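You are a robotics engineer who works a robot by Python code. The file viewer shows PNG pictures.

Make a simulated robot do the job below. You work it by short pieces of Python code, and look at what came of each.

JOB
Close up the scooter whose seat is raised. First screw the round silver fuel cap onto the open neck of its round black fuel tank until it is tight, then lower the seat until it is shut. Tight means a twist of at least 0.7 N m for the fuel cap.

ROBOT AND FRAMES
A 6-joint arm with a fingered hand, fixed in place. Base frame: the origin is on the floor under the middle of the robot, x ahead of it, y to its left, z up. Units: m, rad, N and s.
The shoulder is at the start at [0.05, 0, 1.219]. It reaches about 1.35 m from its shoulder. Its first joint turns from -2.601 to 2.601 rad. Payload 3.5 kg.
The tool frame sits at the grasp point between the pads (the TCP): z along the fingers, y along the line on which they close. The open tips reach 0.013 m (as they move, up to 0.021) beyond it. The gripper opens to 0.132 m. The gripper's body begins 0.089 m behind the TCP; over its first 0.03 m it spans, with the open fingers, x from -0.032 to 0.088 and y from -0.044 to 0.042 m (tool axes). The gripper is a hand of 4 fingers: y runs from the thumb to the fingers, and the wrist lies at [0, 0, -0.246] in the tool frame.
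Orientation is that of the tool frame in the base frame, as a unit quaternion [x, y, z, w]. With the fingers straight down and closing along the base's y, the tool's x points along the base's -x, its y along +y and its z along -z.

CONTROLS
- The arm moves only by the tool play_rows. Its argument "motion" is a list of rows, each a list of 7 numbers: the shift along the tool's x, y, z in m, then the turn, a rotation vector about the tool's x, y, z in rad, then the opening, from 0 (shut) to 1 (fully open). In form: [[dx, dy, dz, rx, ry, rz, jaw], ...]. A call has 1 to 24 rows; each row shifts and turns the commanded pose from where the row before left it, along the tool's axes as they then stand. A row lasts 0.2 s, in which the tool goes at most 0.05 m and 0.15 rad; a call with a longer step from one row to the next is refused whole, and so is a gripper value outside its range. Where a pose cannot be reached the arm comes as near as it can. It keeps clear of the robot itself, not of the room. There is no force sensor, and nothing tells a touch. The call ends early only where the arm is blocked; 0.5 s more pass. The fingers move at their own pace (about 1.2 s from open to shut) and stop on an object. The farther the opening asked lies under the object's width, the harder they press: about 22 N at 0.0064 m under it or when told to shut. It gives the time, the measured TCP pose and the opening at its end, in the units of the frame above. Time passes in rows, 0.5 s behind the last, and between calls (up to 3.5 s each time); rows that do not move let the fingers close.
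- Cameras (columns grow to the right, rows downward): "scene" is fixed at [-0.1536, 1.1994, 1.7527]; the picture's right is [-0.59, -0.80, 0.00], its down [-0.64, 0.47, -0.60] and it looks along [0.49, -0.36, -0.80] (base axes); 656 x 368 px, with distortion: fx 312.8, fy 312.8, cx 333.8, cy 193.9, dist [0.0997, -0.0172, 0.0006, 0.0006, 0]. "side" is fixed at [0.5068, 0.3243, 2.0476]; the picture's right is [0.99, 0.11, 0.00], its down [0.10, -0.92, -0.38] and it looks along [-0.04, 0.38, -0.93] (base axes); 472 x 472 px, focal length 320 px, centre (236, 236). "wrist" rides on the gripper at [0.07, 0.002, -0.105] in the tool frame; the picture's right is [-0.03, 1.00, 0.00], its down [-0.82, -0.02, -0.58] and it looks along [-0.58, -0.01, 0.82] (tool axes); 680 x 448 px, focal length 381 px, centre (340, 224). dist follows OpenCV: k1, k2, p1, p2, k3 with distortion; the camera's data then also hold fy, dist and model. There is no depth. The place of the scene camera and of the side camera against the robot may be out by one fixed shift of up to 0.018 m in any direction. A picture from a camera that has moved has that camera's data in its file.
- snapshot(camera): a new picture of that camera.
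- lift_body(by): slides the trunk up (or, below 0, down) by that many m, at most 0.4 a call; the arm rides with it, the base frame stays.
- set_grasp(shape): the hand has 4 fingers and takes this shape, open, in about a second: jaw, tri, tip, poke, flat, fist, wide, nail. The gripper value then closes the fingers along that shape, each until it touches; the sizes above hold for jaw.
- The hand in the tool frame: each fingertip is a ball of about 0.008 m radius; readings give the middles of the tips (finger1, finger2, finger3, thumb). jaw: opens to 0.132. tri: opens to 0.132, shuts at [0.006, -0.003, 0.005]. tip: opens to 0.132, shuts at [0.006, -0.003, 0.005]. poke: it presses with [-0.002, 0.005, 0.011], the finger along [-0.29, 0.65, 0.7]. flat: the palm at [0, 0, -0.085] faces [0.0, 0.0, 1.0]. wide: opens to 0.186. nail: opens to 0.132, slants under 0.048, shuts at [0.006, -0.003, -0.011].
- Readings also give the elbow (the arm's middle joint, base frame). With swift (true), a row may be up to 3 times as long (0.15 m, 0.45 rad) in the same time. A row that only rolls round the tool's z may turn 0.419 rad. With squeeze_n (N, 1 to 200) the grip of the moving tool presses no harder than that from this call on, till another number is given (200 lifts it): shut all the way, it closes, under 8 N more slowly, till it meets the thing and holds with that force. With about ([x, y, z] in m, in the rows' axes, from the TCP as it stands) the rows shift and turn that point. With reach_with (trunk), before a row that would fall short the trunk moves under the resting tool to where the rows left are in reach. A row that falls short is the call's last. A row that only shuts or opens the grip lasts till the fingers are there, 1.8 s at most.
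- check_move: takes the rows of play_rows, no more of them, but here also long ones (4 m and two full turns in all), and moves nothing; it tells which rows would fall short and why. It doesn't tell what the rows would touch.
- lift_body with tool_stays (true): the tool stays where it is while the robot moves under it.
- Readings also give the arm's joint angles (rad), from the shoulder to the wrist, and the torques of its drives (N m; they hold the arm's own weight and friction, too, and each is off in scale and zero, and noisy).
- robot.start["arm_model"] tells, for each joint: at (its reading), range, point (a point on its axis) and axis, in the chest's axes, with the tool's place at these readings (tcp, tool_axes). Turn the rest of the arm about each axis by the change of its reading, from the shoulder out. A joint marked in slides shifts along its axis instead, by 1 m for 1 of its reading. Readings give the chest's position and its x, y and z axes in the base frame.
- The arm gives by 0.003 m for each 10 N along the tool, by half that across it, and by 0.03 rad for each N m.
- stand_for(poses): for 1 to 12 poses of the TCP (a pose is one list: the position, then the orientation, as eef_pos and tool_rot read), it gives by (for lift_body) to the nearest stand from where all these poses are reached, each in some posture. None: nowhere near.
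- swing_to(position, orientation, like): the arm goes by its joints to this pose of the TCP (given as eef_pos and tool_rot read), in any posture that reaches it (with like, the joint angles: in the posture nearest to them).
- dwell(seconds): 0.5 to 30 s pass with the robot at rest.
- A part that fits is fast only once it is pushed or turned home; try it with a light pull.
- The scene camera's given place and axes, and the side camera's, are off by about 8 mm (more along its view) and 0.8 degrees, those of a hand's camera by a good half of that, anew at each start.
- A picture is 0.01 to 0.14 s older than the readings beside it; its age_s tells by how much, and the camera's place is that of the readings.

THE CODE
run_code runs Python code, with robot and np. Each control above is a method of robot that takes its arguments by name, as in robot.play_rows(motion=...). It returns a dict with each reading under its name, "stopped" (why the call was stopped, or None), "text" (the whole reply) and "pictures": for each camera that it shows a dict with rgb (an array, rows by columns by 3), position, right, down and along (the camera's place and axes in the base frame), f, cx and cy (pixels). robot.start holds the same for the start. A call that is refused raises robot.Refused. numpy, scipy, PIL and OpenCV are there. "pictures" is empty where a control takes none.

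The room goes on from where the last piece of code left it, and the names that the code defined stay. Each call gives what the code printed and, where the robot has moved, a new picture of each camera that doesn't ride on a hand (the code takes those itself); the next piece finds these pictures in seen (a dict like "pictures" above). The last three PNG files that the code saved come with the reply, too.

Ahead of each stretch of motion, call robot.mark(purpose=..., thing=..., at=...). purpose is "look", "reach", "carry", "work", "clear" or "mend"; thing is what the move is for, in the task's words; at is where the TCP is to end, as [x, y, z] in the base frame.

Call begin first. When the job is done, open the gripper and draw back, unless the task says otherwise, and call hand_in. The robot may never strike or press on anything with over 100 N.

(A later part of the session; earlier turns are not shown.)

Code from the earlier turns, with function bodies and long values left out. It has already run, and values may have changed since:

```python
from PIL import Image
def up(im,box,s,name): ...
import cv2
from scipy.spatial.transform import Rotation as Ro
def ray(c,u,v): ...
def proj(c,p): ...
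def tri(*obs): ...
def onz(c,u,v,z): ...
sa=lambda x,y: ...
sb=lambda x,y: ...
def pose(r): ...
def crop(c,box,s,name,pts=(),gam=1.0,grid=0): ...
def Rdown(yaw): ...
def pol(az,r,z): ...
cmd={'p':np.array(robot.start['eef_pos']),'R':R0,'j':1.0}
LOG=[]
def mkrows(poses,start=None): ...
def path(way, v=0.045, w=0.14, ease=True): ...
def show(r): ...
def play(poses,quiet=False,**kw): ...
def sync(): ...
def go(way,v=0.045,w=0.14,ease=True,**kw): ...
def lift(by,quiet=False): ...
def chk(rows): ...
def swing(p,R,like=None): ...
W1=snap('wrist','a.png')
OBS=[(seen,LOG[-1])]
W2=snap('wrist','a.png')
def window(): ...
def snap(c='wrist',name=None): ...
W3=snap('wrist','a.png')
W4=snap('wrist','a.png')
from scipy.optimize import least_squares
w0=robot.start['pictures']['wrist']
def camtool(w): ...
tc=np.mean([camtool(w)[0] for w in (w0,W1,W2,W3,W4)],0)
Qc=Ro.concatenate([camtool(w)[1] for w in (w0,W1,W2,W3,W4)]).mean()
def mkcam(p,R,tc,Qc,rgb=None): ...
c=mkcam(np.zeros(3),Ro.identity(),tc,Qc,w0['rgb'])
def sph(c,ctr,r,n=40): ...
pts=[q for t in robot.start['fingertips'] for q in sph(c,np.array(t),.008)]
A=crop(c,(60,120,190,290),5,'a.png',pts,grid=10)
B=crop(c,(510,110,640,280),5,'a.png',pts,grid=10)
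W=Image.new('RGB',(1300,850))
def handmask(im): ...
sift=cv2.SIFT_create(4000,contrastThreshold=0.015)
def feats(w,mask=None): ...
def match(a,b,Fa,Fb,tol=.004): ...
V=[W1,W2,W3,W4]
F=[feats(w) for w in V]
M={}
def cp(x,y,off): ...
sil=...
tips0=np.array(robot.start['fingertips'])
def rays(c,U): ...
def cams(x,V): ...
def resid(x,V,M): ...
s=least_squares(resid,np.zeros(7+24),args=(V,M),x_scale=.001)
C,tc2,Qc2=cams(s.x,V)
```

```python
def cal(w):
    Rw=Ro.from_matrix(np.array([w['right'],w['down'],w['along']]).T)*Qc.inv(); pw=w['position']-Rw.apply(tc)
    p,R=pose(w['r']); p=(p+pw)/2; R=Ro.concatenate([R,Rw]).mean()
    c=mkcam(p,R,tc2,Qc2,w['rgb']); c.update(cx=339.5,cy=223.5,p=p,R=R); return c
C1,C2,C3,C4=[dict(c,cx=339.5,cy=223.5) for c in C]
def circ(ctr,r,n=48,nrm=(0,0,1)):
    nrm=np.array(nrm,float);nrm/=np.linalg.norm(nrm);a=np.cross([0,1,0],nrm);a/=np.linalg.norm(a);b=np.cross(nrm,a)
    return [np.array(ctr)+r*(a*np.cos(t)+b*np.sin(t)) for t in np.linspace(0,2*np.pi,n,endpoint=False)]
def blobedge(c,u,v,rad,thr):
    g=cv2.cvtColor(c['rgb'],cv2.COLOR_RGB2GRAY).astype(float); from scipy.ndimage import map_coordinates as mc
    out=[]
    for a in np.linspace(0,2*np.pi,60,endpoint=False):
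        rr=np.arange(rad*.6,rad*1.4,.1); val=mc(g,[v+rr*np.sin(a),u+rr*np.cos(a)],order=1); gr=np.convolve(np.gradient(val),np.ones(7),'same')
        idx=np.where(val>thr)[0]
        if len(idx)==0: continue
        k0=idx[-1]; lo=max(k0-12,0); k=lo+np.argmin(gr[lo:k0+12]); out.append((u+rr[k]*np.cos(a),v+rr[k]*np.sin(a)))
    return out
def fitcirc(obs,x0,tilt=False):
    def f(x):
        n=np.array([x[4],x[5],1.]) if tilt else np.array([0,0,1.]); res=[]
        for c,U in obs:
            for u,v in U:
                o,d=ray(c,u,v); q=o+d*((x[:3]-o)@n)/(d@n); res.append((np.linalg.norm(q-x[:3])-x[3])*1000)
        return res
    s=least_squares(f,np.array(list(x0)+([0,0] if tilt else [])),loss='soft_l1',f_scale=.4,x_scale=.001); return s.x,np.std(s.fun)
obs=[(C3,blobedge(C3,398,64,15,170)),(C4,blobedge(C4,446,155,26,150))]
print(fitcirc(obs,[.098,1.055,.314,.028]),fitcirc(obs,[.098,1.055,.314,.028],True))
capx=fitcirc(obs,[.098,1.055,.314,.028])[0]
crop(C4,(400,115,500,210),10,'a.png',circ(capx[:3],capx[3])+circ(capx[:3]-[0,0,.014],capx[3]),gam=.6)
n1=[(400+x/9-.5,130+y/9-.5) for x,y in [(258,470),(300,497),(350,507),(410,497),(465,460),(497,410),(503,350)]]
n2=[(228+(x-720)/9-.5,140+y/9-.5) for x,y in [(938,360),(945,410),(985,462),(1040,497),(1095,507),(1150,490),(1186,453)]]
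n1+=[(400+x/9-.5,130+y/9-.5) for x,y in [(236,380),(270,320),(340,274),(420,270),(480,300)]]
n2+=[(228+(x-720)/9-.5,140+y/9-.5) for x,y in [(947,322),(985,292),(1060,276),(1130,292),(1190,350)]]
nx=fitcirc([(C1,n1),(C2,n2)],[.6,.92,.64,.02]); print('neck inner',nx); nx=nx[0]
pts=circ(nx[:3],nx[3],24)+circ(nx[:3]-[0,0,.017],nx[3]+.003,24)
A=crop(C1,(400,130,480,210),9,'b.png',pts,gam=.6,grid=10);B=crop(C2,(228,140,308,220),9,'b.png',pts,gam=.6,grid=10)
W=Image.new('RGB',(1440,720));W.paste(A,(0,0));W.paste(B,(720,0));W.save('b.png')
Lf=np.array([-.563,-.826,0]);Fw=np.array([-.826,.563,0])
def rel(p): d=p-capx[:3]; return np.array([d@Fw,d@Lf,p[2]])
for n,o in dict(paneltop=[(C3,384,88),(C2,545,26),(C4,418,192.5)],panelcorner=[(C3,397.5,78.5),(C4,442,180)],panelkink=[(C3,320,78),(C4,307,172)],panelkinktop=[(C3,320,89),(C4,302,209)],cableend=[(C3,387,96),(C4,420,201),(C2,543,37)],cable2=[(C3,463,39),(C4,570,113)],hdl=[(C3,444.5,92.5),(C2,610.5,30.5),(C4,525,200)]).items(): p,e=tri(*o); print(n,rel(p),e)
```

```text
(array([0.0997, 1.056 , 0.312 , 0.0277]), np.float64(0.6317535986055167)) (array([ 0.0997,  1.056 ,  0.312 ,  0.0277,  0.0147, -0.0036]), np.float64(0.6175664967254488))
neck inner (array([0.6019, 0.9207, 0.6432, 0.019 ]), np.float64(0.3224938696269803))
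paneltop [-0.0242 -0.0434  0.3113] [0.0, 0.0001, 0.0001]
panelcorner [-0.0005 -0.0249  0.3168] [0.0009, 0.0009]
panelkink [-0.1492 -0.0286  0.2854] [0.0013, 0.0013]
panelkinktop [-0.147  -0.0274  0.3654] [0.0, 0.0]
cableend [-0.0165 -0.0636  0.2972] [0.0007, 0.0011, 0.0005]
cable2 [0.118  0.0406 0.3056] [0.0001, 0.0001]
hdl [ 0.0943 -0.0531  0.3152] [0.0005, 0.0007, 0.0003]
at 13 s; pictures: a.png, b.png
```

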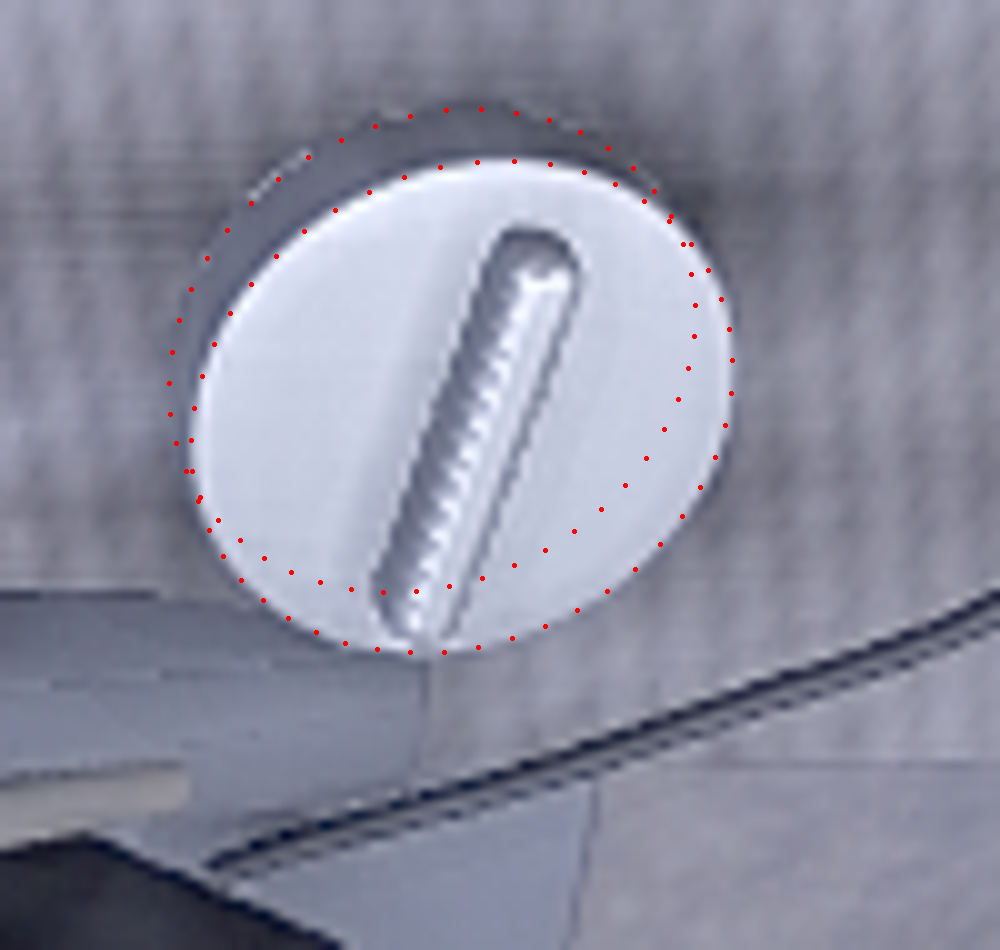

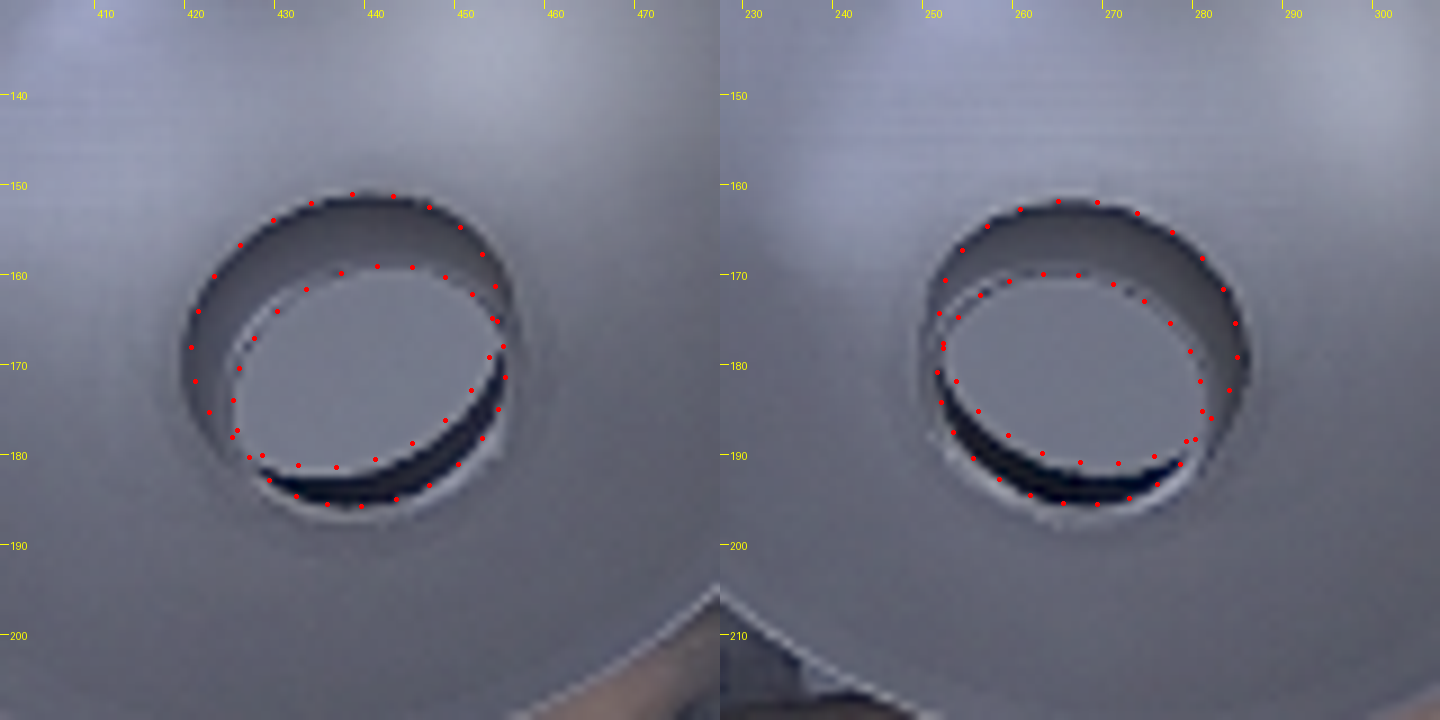

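```python
def go(way,v=0.045,w=0.14,ease=True,**kw):
    ps=path(way,v,w,ease); win=window()
    if win is None: print('no window'); return
    dz=(win[0]+win[1])/2
    if abs(dz)>.0006:
        sh=cmd['R'].apply([0,0,dz]); ps=[(p+sh,R,j) for p,R,j in ps]; print('plane shift',sh)
    t=robot.check_move(motion=mkrows(ps[:24]))['text']
    if 'every row is in reach' not in t: print('NOT PLAYED',t); return None
    r=play(ps,**kw)
    if 'out of reach' in r['text']: print(r['text'])
    return r
robot.mark(purpose='reach',thing='fuel cap',at=[0.0997,1.056,0.317])
r=lift(-0.205)
z=cmd['p'][2]
r=go([(np.array([0.0997,1.056,z]),Rdown(np.radians(46)),0.072/0.132)],v=.04)
print(r['fingertips'])
W5=snap('wrist','a.png'); C5=cal(W5); print(window(), sync().mean(0))
```

```text
t 15.4 p [0.1306 0.9113 0.3681] dp [ 0.0009 -0.0002  0.0003] drot [-0.0009  0.0018  0.0009] w 0.132 stop None
  q [-1.484, 0.0, 0.197, 0.237, 0.0, -1.573, -1.063] tau [0.02, 0.0, 0.11, -0.03, 0.01, -0.03, 0.0]
t 16.7 p [0.1102 1.0146 0.3669] dp [ 0.0105 -0.0414 -0.0009] drot [-0.0008  0.0018 -0.0511] w 0.0893 stop None
  q [-1.51, 0.0, 0.248, 0.288, 0.002, -1.571, -0.913] tau [-0.61, -0.02, -0.3, -0.25, -0.03, -0.13, -0.05]
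time_s: 16.7
eef_pos: [0.1102, 1.0146, 0.3669]
tool_rot: [-0.414, 0.91, 0.0, -0.001]
width: 0.0893
shape: jaw
fingertips: [[0.0172, 0.0493, 0.004], [-0.0177, 0.0492, 0.0052], [-0.0183, -0.0489, 0.0052], [0.0183, -0.0517, 0.0054]]
joint angles: [-1.51, 0.0, 0.248, 0.288, 0.002, -1.571, -0.913]
joint torques: [-0.61, -0.02, -0.3, -0.25, -0.03, -0.13, -0.05]
elbow: [0.1053, 0.9163, 0.615]
out of reach, approached as far as the arm can: row 4 (row 4: the arm can't take that pose from this posture; short by 0.025 m and 0.035 rad)
joints allow a turn about the tool's z of: [3.84, -2.094]
trunk travel left (down, up): [-0.279, 0.691]
chest position: [-0.0004, 0.0006, 0.6142]
chest axes: [[1.0, 0.0001, 0.0], [-0.0001, 1.0, 0.0], [0.0, 0.0, 1.0]]
[[0.0172, 0.0493, 0.004], [-0.0177, 0.0492, 0.0052], [-0.0183, -0.0489, 0.0052], [0.0183, -0.0517, 0.0054]]
(np.float64(-0.0035), np.float64(0.002)) [0.1092 1.013  0.3598]
at 17 s; pictures: scene, side, a.png
```

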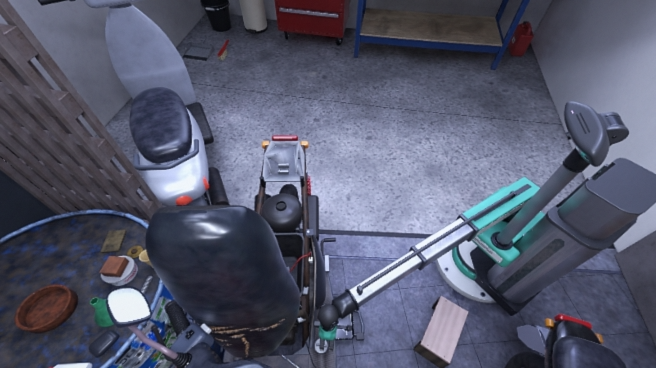

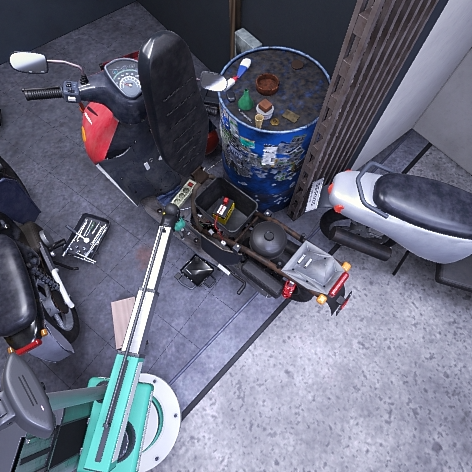

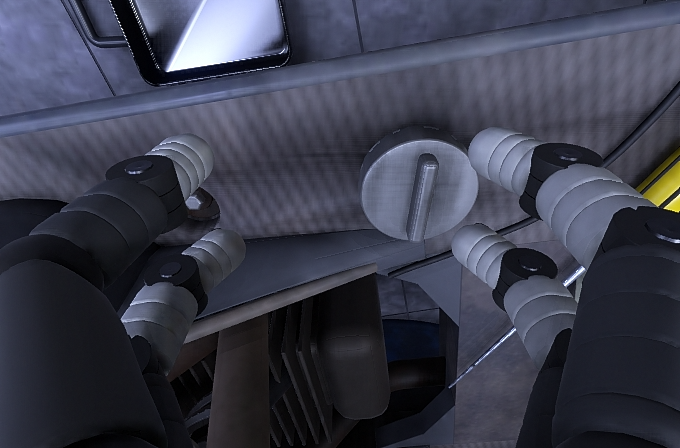

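```python
p,R=pose(LOG[-1]); cmd.update(p=np.array([0.1095,1.0135,0.3678]),R=Rdown(np.radians(46)+.051),j=0.08/0.132)
crop(C5,(345,110,495,260),7,'a.png',circ(capx[:3],capx[3])+circ(capx[:3]-[0,0,.016],capx[3]),gam=.7,grid=10)
print(sync())
```

```text
[[0.063 1.03  0.36 ]
 [0.086 1.057 0.36 ]
 [0.154 0.998 0.36 ]
 [0.134 0.967 0.359]]
at 17 s; pictures: scene, side, a.png
```

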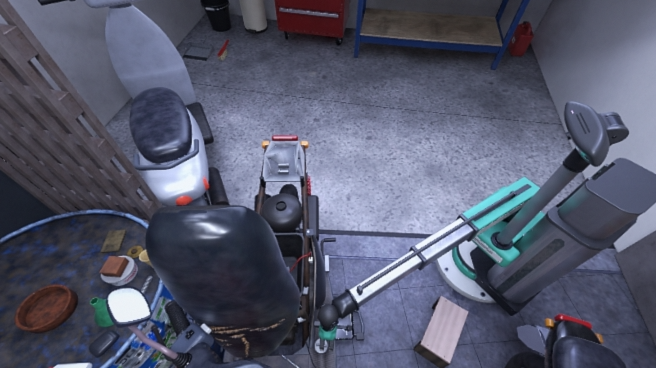

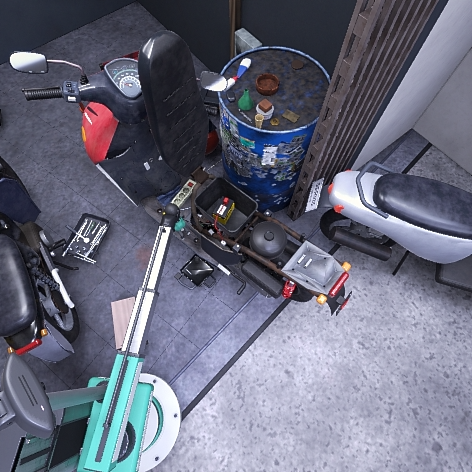

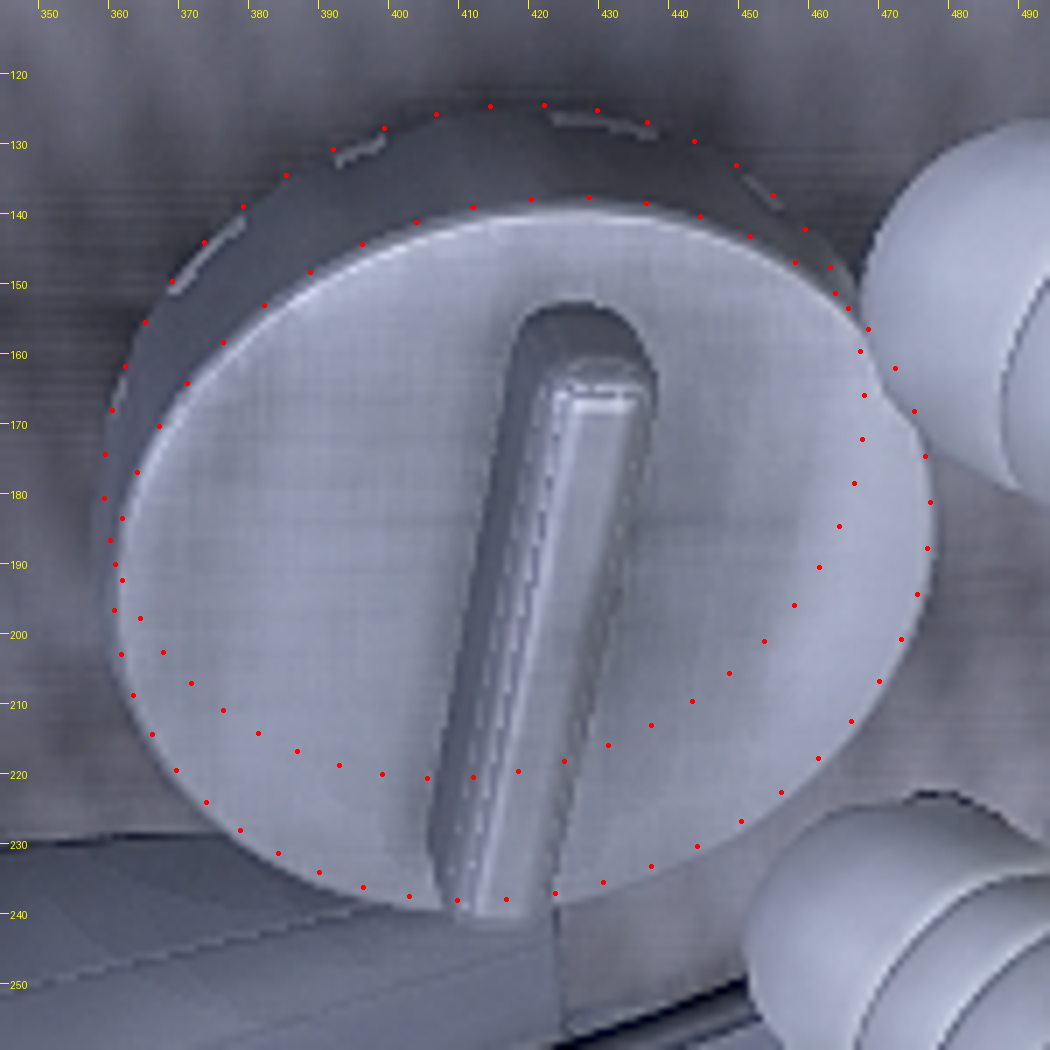

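```python
robot.mark(purpose='reach',thing='fuel cap',at=[0.1002,1.0565,0.310])
r=go([(np.array([0.1002,1.0565,cmd['p'][2]]),Rdown(np.radians(45)),0.068/0.132)],v=.02)
print(r['fingertips'])
W6=snap('wrist','a.png'); C6=cal(W6); print(window(), sync().mean(0))
crop(C6,(170,40,510,300),4,'b.png',circ(capx[:3],capx[3]),gam=.7,grid=20)
```

```text
plane shift [0.     0.     0.0008]
t 18.3 p [0.0991 1.0566 0.3687] dp [-0.0011  0.0001  0.0002] drot [ 0.0011  0.0026 -0.0031] w 0.0673 stop None
  q [-1.525, 0.0, 0.269, 0.309, 0.0, -1.574, -0.834] tau [0.35, -0.03, -0.29, -0.3, 0.04, 0.07, -0.04]
[[0.0176, 0.0419, 0.005], [-0.0177, 0.0413, 0.005], [-0.0183, -0.0416, 0.0043], [0.0179, -0.0417, 0.0053]]
(np.float64(-0.0045), np.float64(0.001)) [0.0993 1.0568 0.361 ]
at 18 s; pictures: scene, side, a.png, b.png
```

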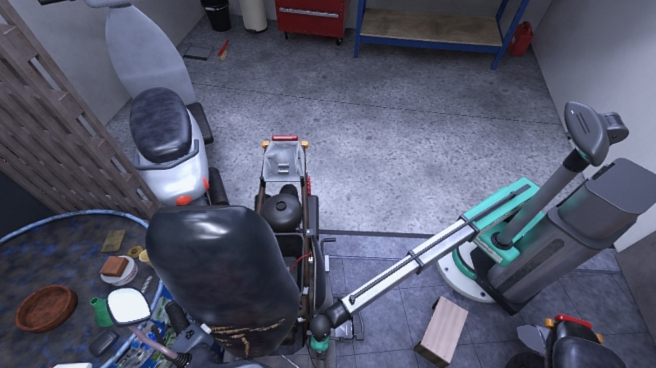

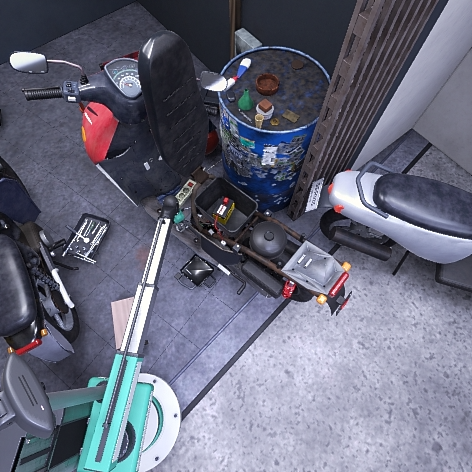

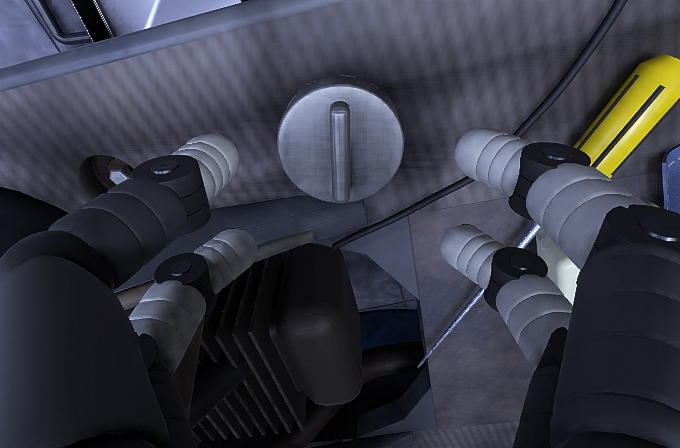

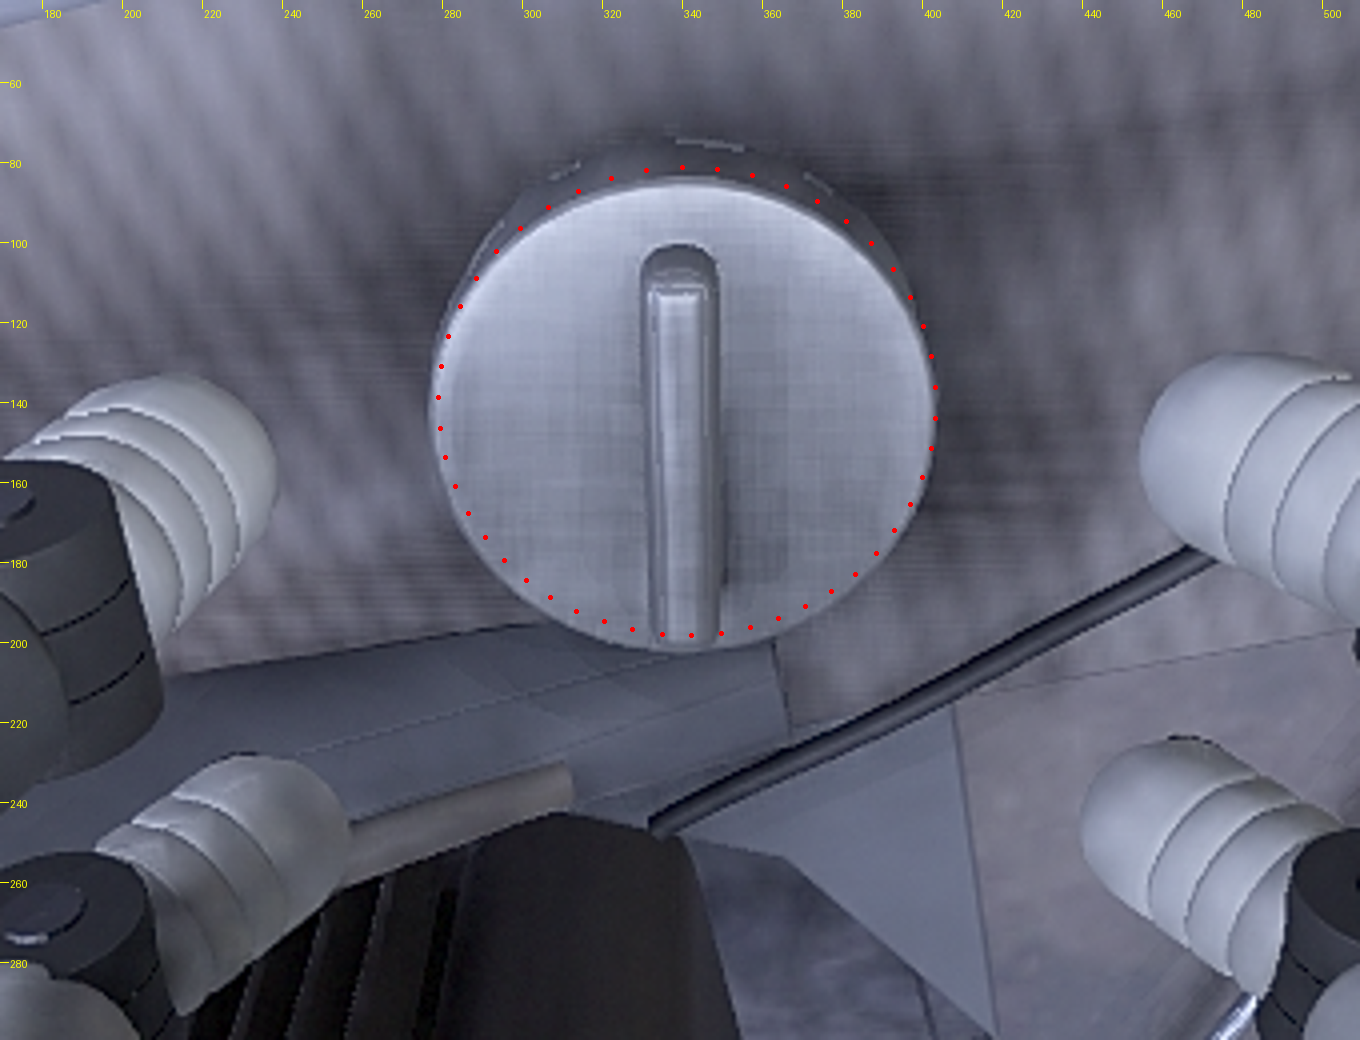

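```python
e6=[(170+x/4-.5,40+y/4-.5) for x,y in [(680,180),(560,210),(480,280),(433,410),(470,540),(560,620),(620,645),(760,640),(860,580),(920,495),(937,410),(900,295),(810,215)]]
e5=[(345+x/7-.5,110+y/7-.5) for x,y in [(580,205),(400,245),(250,325),(150,450),(115,600),(150,740),(270,865),(400,908),(620,888),(780,800),(890,680),(935,520),(760,250)]]
print(fitcirc([(C5,e5),(C6,e6)]+obs,[.1,1.056,.312,.028]))
print(fitcirc([(C5,e5),(C6,e6)],[.1,1.056,.312,.028]))
ct=mkcam(np.zeros(3),Ro.identity(),tc2,Qc2,W6['rgb']); ct.update(cx=339.5,cy=223.5)
def fit_tool(U,r,x0):
    def f(x):
        return [(np.linalg.norm(onz(ct,u,v,x[2])-x)-r)*1000 for u,v in U]
    s=least_squares(f,x0,x_scale=.001); return s.x,np.std(s.fun)
for rr in (.0275,.028,.0285): print(rr,fit_tool(e6,rr,[0,0,.055]))
print('ledge pts',tri((C5,424.5,258),(C6,367,223)),tri((C5,462,254),(C6,407.5,215.5)),'panel corner',tri((C5,376,263),(C6,312,230)),'cable end',tri((C5,388,274),(C6,332.5,246)))
pts=[]
for t in r['fingertips']: 
    q=C6['p']+C6['R'].apply(t); pts+=circ([q[0],q[1],.302],.008,16)
crop(C6,(170,40,510,300),4,'b.png',pts,gam=.7,grid=20)
```

```text
(array([0.0998, 1.0557, 0.3131, 0.0277]), np.float64(0.7186221671632258))
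(array([0.1006, 1.0566, 0.3126, 0.0279]), np.float64(0.44356382075408557))
0.0275 (array([-0.0003, -0.0018,  0.0521]), np.float64(0.15126121500987813))
0.028 (array([-0.0015, -0.0018,  0.0549]), np.float64(0.15401141891688924))
0.0285 (array([-0.0028, -0.0018,  0.0577]), np.float64(0.1567616228256484))
ledge pts (array([0.1253, 1.1001, 0.3023]), [0.0003, 0.0003]) (array([0.1079, 1.1136, 0.3005]), [0.0001, 0.0001]) panel corner (array([0.144 , 1.0776, 0.3114]), [0.0004, 0.0004]) cable end (array([0.1509, 1.0987, 0.2993]), [0.001, 0.001])
at 18 s; pictures: b.png
```

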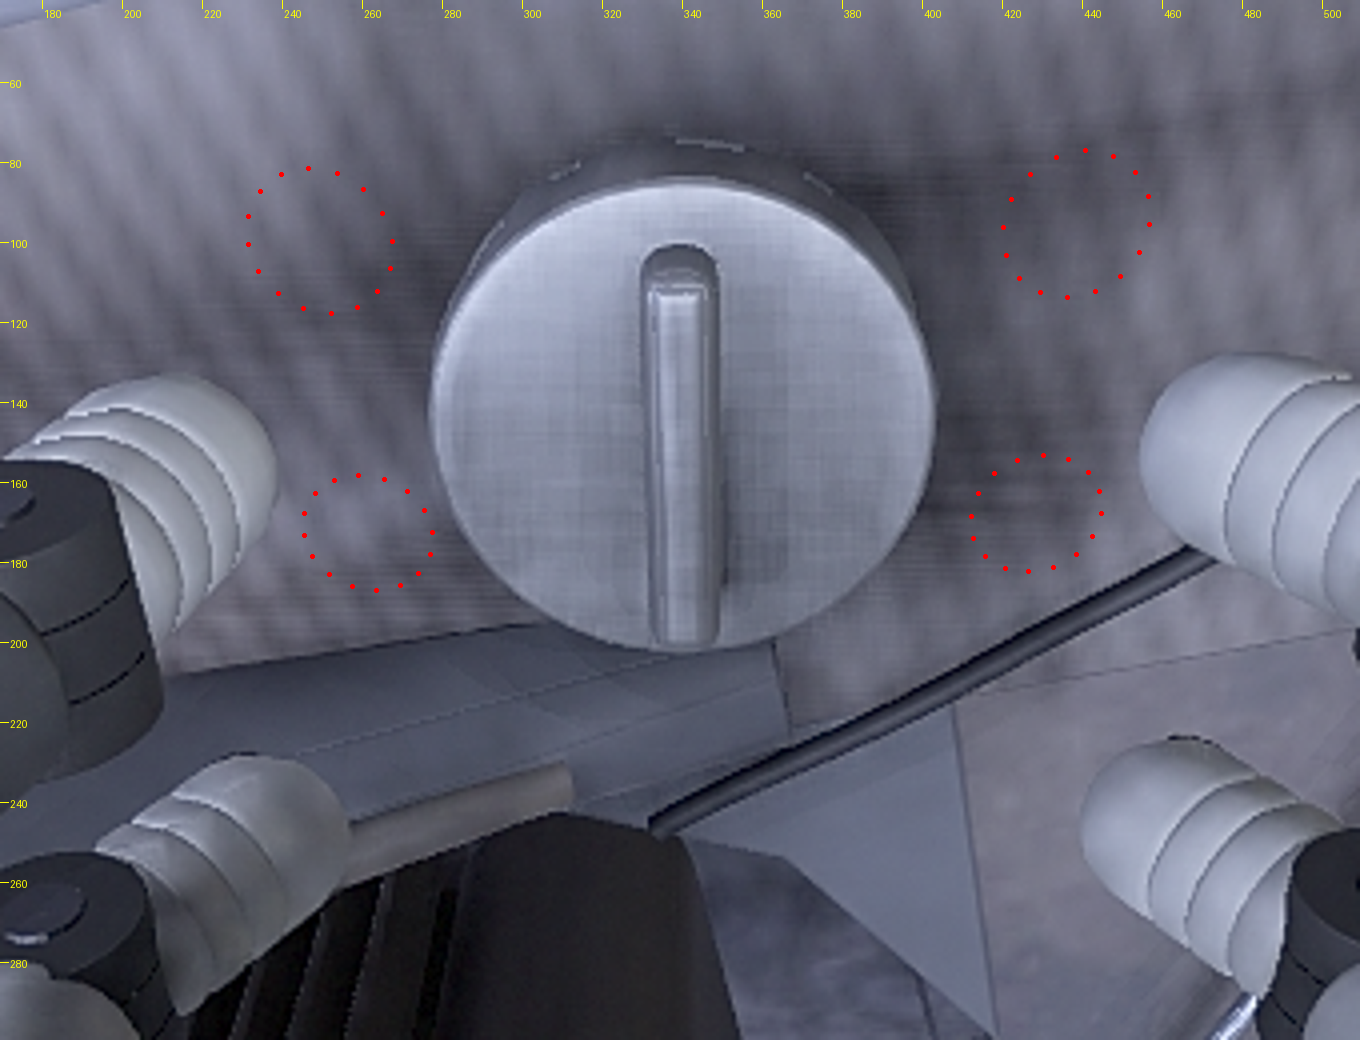

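```python
robot.mark(purpose='reach',thing='fuel cap',at=[0.1006,1.0566,0.312])
r=lift(-0.056)
W7=snap('wrist','a.png')
def rows(m,**kw):
    r=robot.play_rows(motion=[list(map(float,x)) for x in m],**kw); LOG.append(r)
    for x in m:
        cmd['p']=cmd['p']+cmd['R'].apply(x[:3]); cmd['R']=cmd['R']*Ro.from_rotvec(x[3:6]); cmd['j']=x[6]
    if r['stopped'] or 'out of reach' in r['text']: print(r['text'])
    show(r); return r
win=window(); print(win)
dz=(win[0]+win[1])/2
r=rows([[-.0012,-.0015,dz,0,0,0,0.062/.132],[0,0,0,0,0,0,0.0],[0,0,0,0,0,0,0.0]])
print(r['fingertips'])
W8=snap('wrist','b.png')
```

```text
t 19.5 p [0.0982 1.0561 0.3134] dp [-0.002  -0.0004  0.0009] drot [-0.0011 -0.0026 -0.005 ] w 0.0674 stop None
  q [-1.525, 0.0, 0.269, 0.309, -0.002, -1.569, -0.834] tau [0.06, -0.02, -0.15, -0.4, 0.05, -0.09, -0.01]
(np.float64(-0.0025), np.float64(0.003))
t 20.5 p [0.099  1.0551 0.3119] dp [-0.0031 -0.0012 -0.0004] drot [ 0.0037  0.0015 -0.005 ] w 0.045 stop None
  q [-1.524, 0.0, 0.269, 0.309, -0.003, -1.576, -0.836] tau [-1.45, -0.04, 1.19, 1.12, 0.21, 0.38, 0.04]
[[0.0187, 0.0263, 0.0023], [-0.0182, 0.0258, 0.0029], [-0.0174, -0.0271, 0.0024], [0.0195, -0.0282, 0.0043]]
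at 21 s; pictures: scene, side, a.png, b.png
```

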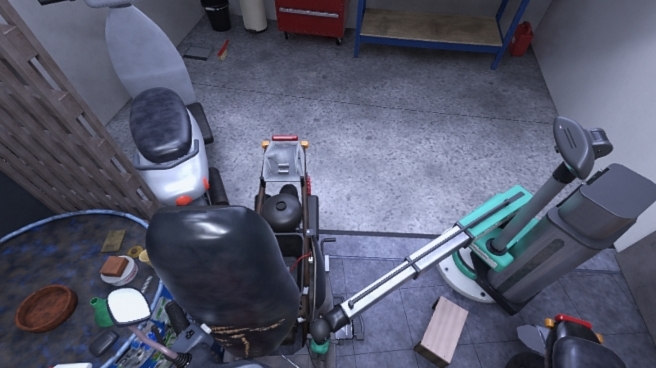

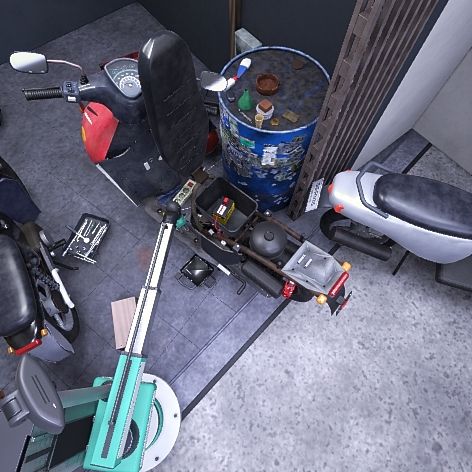

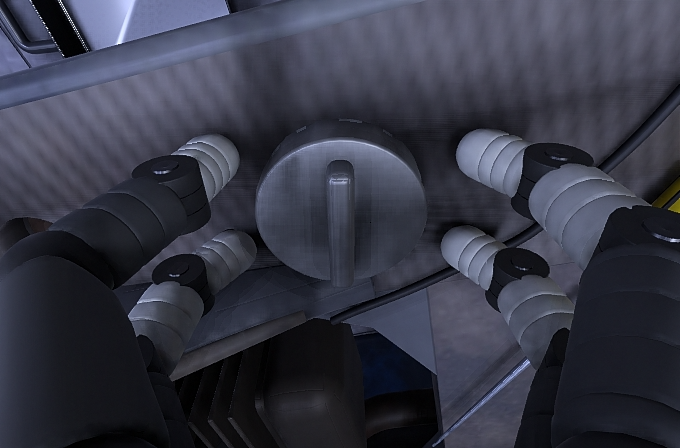

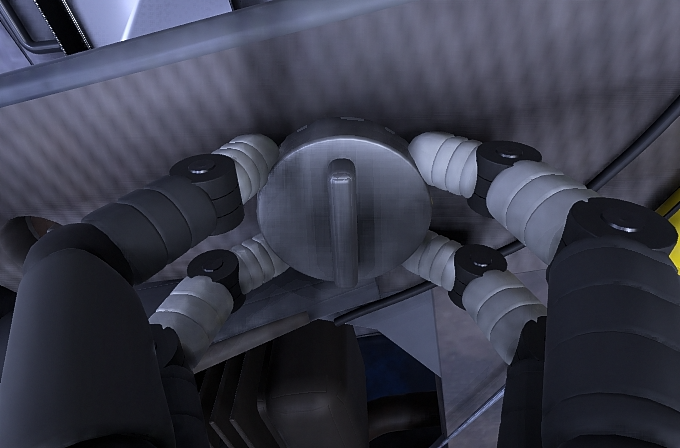

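```python
robot.mark(purpose='carry',thing='fuel cap',at=[0.602,0.921,0.646])
r=lift(0.06); print(r['fingertips'])
W9=snap('wrist')
A=crop(W7,(235,100,455,300),3,'a.png',gam=.6,grid=20);B=crop(W8,(235,100,455,300),3,'a.png',gam=.6,grid=20)
W=Image.new('RGB',(1320,600));W.paste(A,(0,0));W.paste(B,(660,0));W.save('a.png')
crop(W9,(235,100,455,300),5,'b.png',gam=.6,grid=20)
```

```text
t 21.8 p [0.1004 1.055  0.3704] dp [-0.0017 -0.0013 -0.0019] drot [ 0.0011  0.0026 -0.0031] w 0.0442 stop None
  q [-1.524, 0.0, 0.269, 0.309, 0.0, -1.573, -0.836] tau [-0.1, -0.03, 0.1, -0.04, 0.0, -0.03, 0.01]
[[0.0187, 0.0263, 0.0023], [-0.017, 0.0256, 0.0026], [-0.0182, -0.0268, 0.0038], [0.0195, -0.0282, 0.0043]]
at 22 s; pictures: scene, side, a.png, b.png
```

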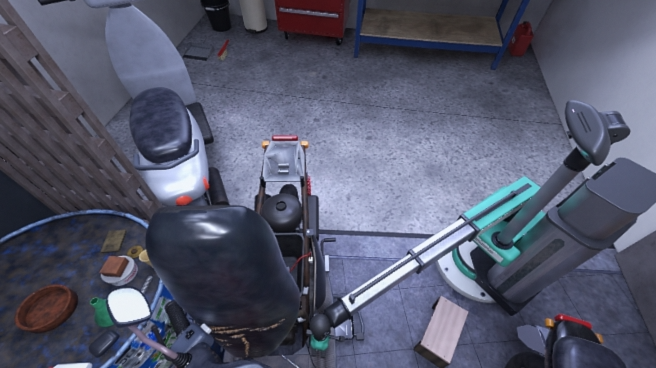

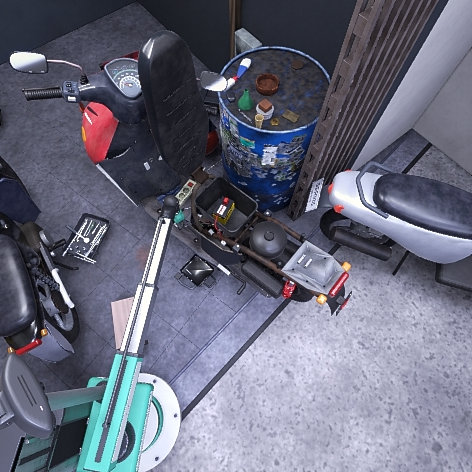

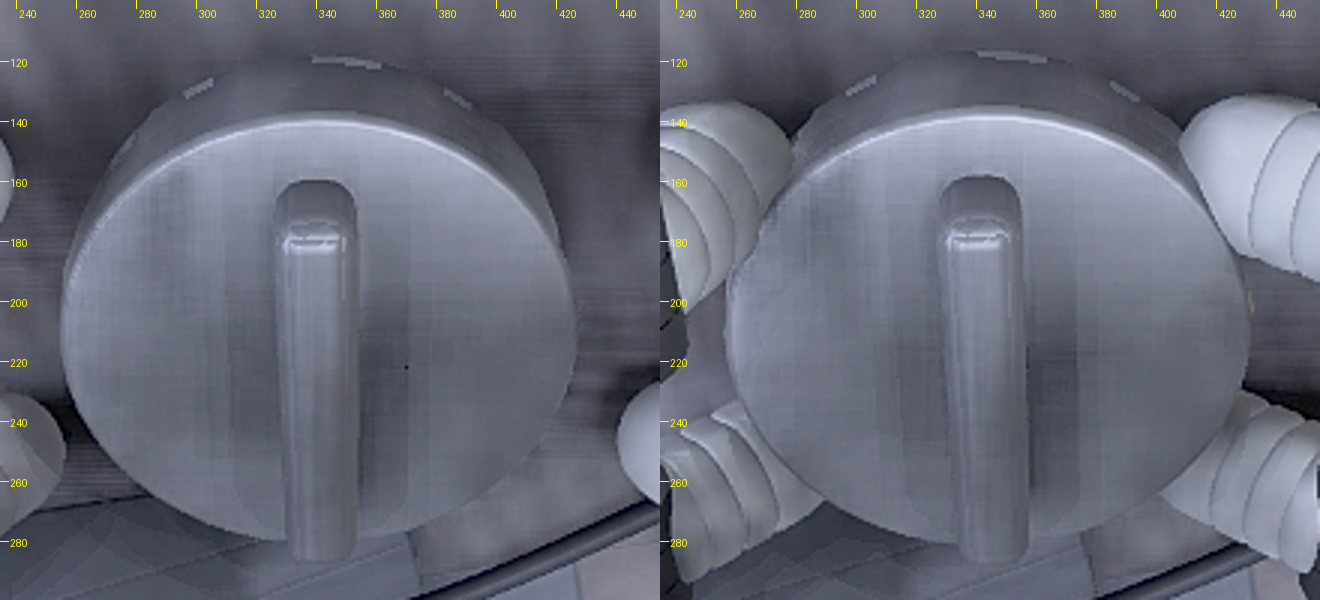

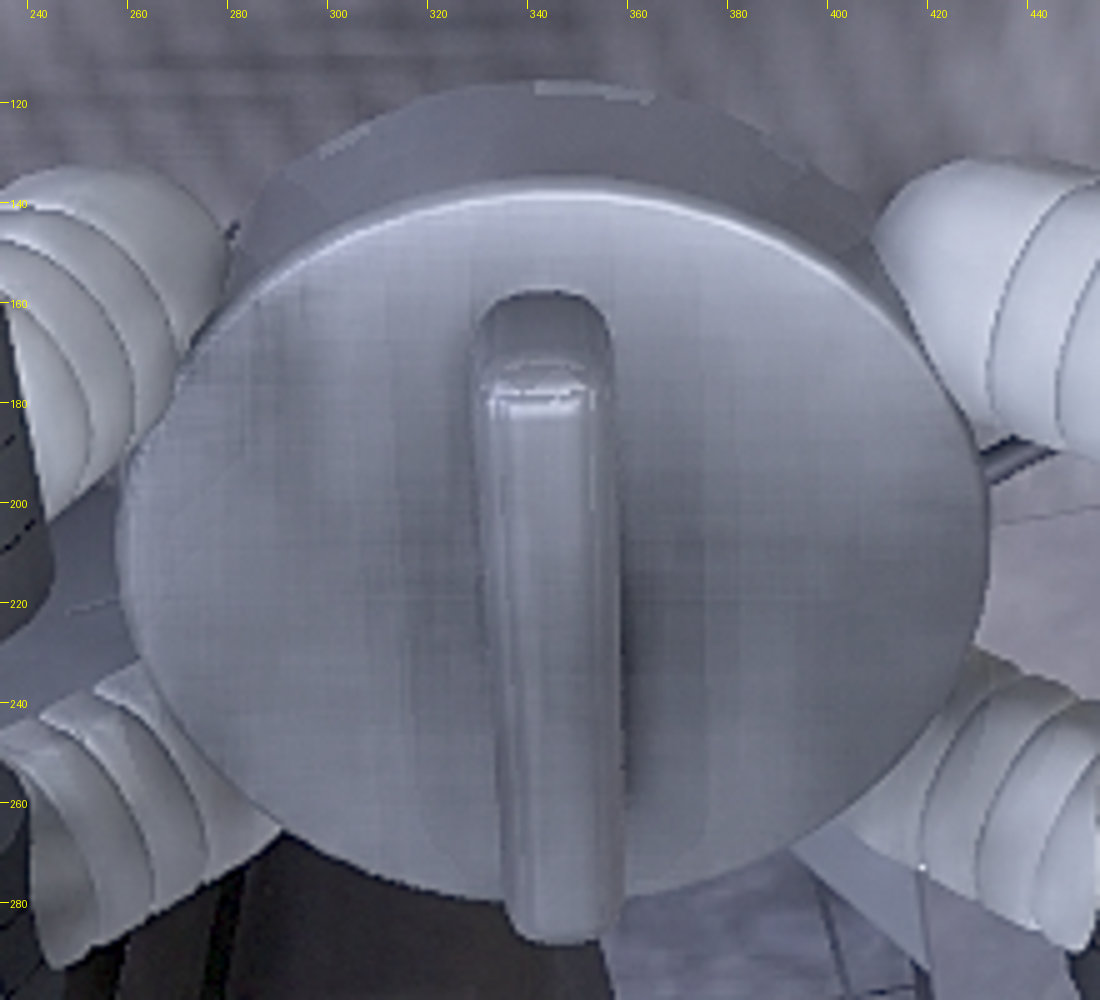

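```python
e7=[(235+x/3-.5,100+y/3-.5) for x,y in [(320,115),(200,143),(110,210),(62,320),(100,435),(180,505),(260,538),(400,533),(500,480),(560,400),(576,325),(530,210),(440,143)]]
e9=[(235+x/5-.5,100+y/5-.5) for x,y in [(560,182),(400,210),(260,285),(150,420),(116,540),(160,700),(290,832),(480,898),(650,893),(800,845),(920,735),(989,540),(940,380),(850,265),(720,200)]]
for rr in (.0275,.028,.0285): print(rr,fit_tool(e6,rr,[0,0,.055])[0],fit_tool(e7,rr,[0,0,0])[0],fit_tool(e9,rr,[0,0,0]))
robot.mark(purpose='carry',thing='fuel cap',at=[0.602,0.921,0.646])
z=cmd['p'][2]
r=go([(np.array([0.105,0.94,z]),Rdown(np.radians(60)),0)],v=.03)
```

```text
0.0275 [-0.0003 -0.0018  0.0521] [-0.0005 -0.0016 -0.0013] (array([ 0.0011, -0.0001, -0.0031]), np.float64(0.24073182069980917))
0.028 [-0.0015 -0.0018  0.0549] [-0.0018 -0.0016  0.0006] (array([-0.0002, -0.0001, -0.0013]), np.float64(0.24510876282396735))
0.0285 [-0.0028 -0.0018  0.0577] [-0.0031 -0.0016  0.0024] (array([-0.0014, -0.0001,  0.0005]), np.float64(0.24948570496950095))
t 23.2 p [0.1055 0.9409 0.3721] dp [ 0.0005  0.0009 -0.0002] drot [-0.0007 -0.0027 -0.    ] w 0.0442 stop None
  q [-1.511, 0.0, 0.211, 0.25, 0.0, -1.567, -1.105] tau [0.27, -0.03, 0.68, 0.64, 0.0, -0.1, 0.06]
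at 23 s; pictures: scene, side
```

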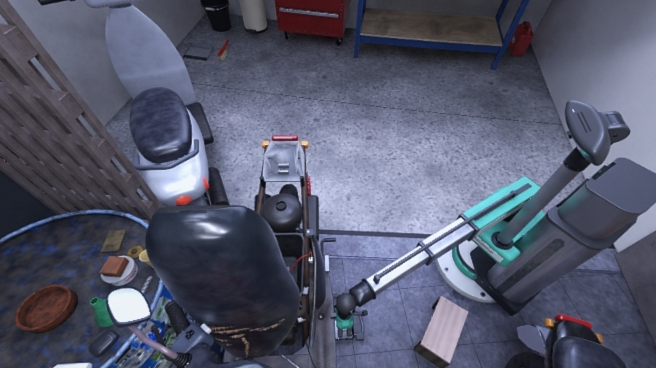

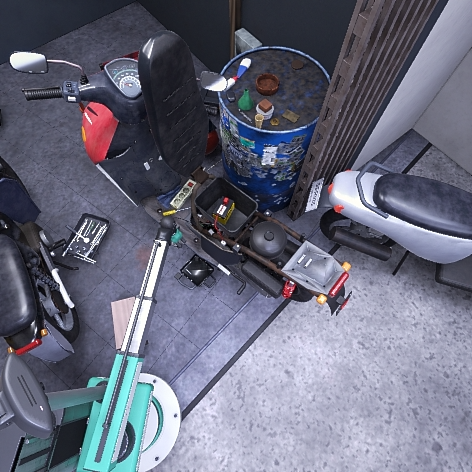

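```python
robot.mark(purpose='carry',thing='fuel cap',at=[0.602,0.921,0.646])
r=lift(0.335)
zt=r['chest position'][2]-0.2464; print(zt)
r=swing(np.array([0.557,0.921,zt]),Rdown(np.radians(135)),like=[-1.0675,0,.27,.3,0,-1.571,-2.863])
W10=snap('wrist','a.png'); C10=cal(W10)
crop(C10,(180,0,400,200),5,'b.png',circ(nx[:3],nx[3]),gam=.6,grid=20)
```

```text
t 27.6 p [0.1057 0.9408 0.7076] dp [0.0007 0.0008 0.0003] drot [-0.0025 -0.0037 -0.    ] w 0.0431 stop None
  q [-1.513, 0.0, 0.213, 0.25, 0.0, -1.567, -1.105] tau [0.01, -0.01, -0.06, -0.1, 0.03, -0.01, 0.0]
0.7077
t 30.5 p [0.5574 0.921  0.7068] dp [ 0.0004  0.     -0.0009] drot [-0.0029  0.0034  0.0005] w 0.0429 stop None
  q [-1.068, 0.0, 0.269, 0.302, -0.002, -1.573, -2.857] tau [-0.19, -0.03, -0.19, -0.23, -0.06, 0.07, 0.04]
at 31 s; pictures: scene, side, a.png, b.png
```

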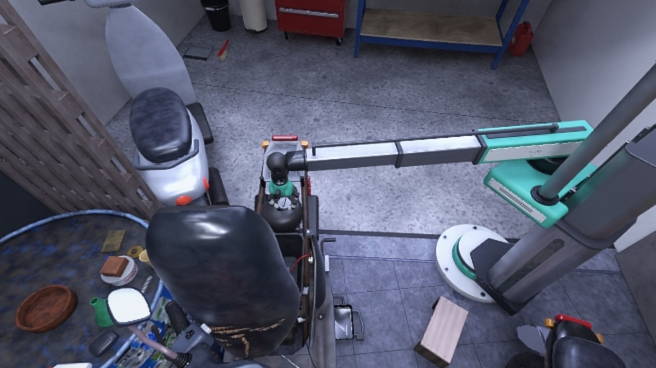

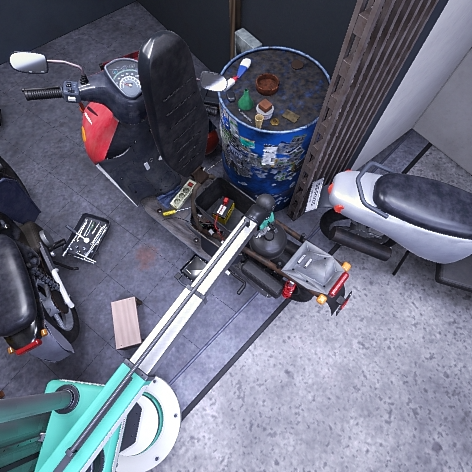

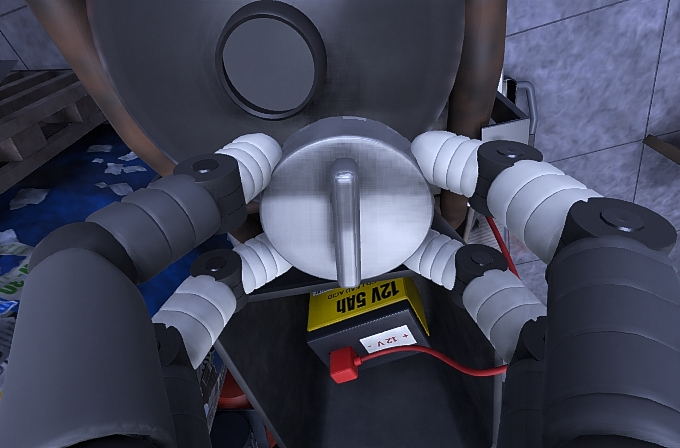

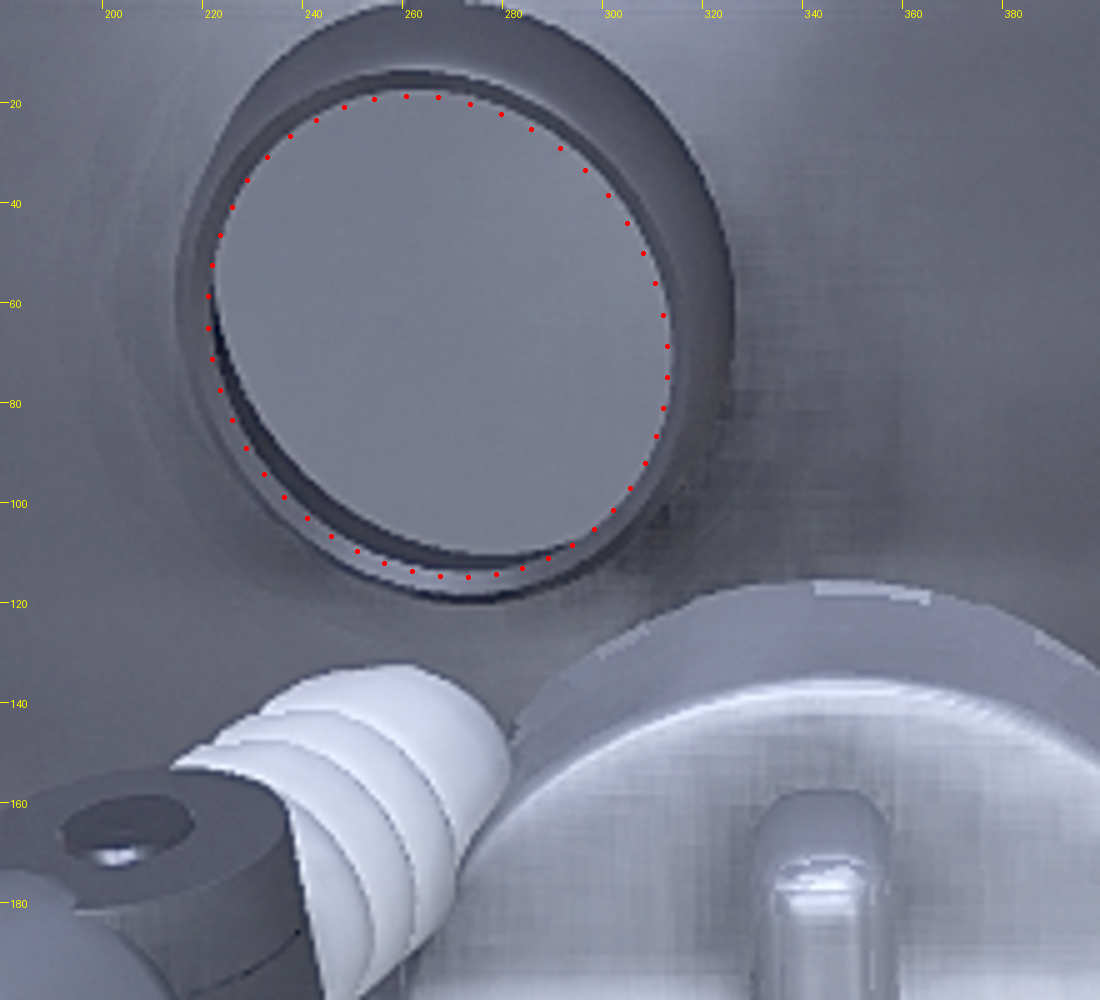

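```python
n10=[(180+x/5-.5,y/5-.5) for x,y in [(410,88),(300,125),(235,200),(211,300),(225,400),(275,495),(360,550),(470,570),(560,552),(630,490),(672,370),(650,245),(590,160),(510,108)]]
nx2,sd=fitcirc([(C1,n1[:7]),(C2,n2[:7]),(C10,n10)],nx); print(nx2,sd)
nx3,sd=fitcirc([(C1,n1),(C2,n2),(C10,n10)],nx); print(nx3,sd)
print(C10['p'],cmd['p'],window(),sync().mean(0))
tgt=nx3[:2]+(cmd['p']-C10['p'])[:2]-cmd['R'].apply([-.0005,0,0])[:2]; print(tgt)
robot.mark(purpose='carry',thing='fuel cap',at=[0.602,0.921,0.646])
r=go([(np.array([*tgt,cmd['p'][2]]),Rdown(np.radians(135)),0)],v=.02)
if r is not None and 'out of reach' not in r['text']:
    r=lift(-0.046)
W11=snap('wrist','a.png'); C11=cal(W11)
crop(C11,(235,60,455,300),4,'b.png',circ(nx3[:3],.022)+circ(nx3[:3]-[0,0,.017],.0235),gam=.6,grid=20)
```

```text
[0.602  0.9205 0.6426 0.0192] 0.3334741577531794
[0.6019 0.9204 0.6435 0.019 ] 0.34900879510661836
[0.5578 0.9207 0.7062] [0.557  0.921  0.7077] (np.float64(-0.0025), np.float64(0.003)) [0.5575 0.9213 0.703 ]
[0.6014 0.9203]
t 31.8 p [0.6002 0.9217 0.7081] dp [-0.0012  0.0014  0.0004] drot [-0.0011  0.0026  0.0005] w 0.0429 stop None
  q [-1.031, 0.0, 0.281, 0.314, -0.002, -1.573, -2.894] tau [-0.29, -0.01, -0.13, -0.18, -0.08, 0.11, 0.05]
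t 33.0 p [0.6023 0.9214 0.6609] dp [ 0.0009  0.0011 -0.0008] drot [-0.0029  0.0034  0.0005] w 0.0429 stop None
  q [-1.031, 0.0, 0.281, 0.312, -0.002, -1.573, -2.894] tau [0.05, -0.01, 0.4, -0.28, -0.01, 0.01, 0.0]
at 33 s; pictures: scene, side, a.png, b.png
```

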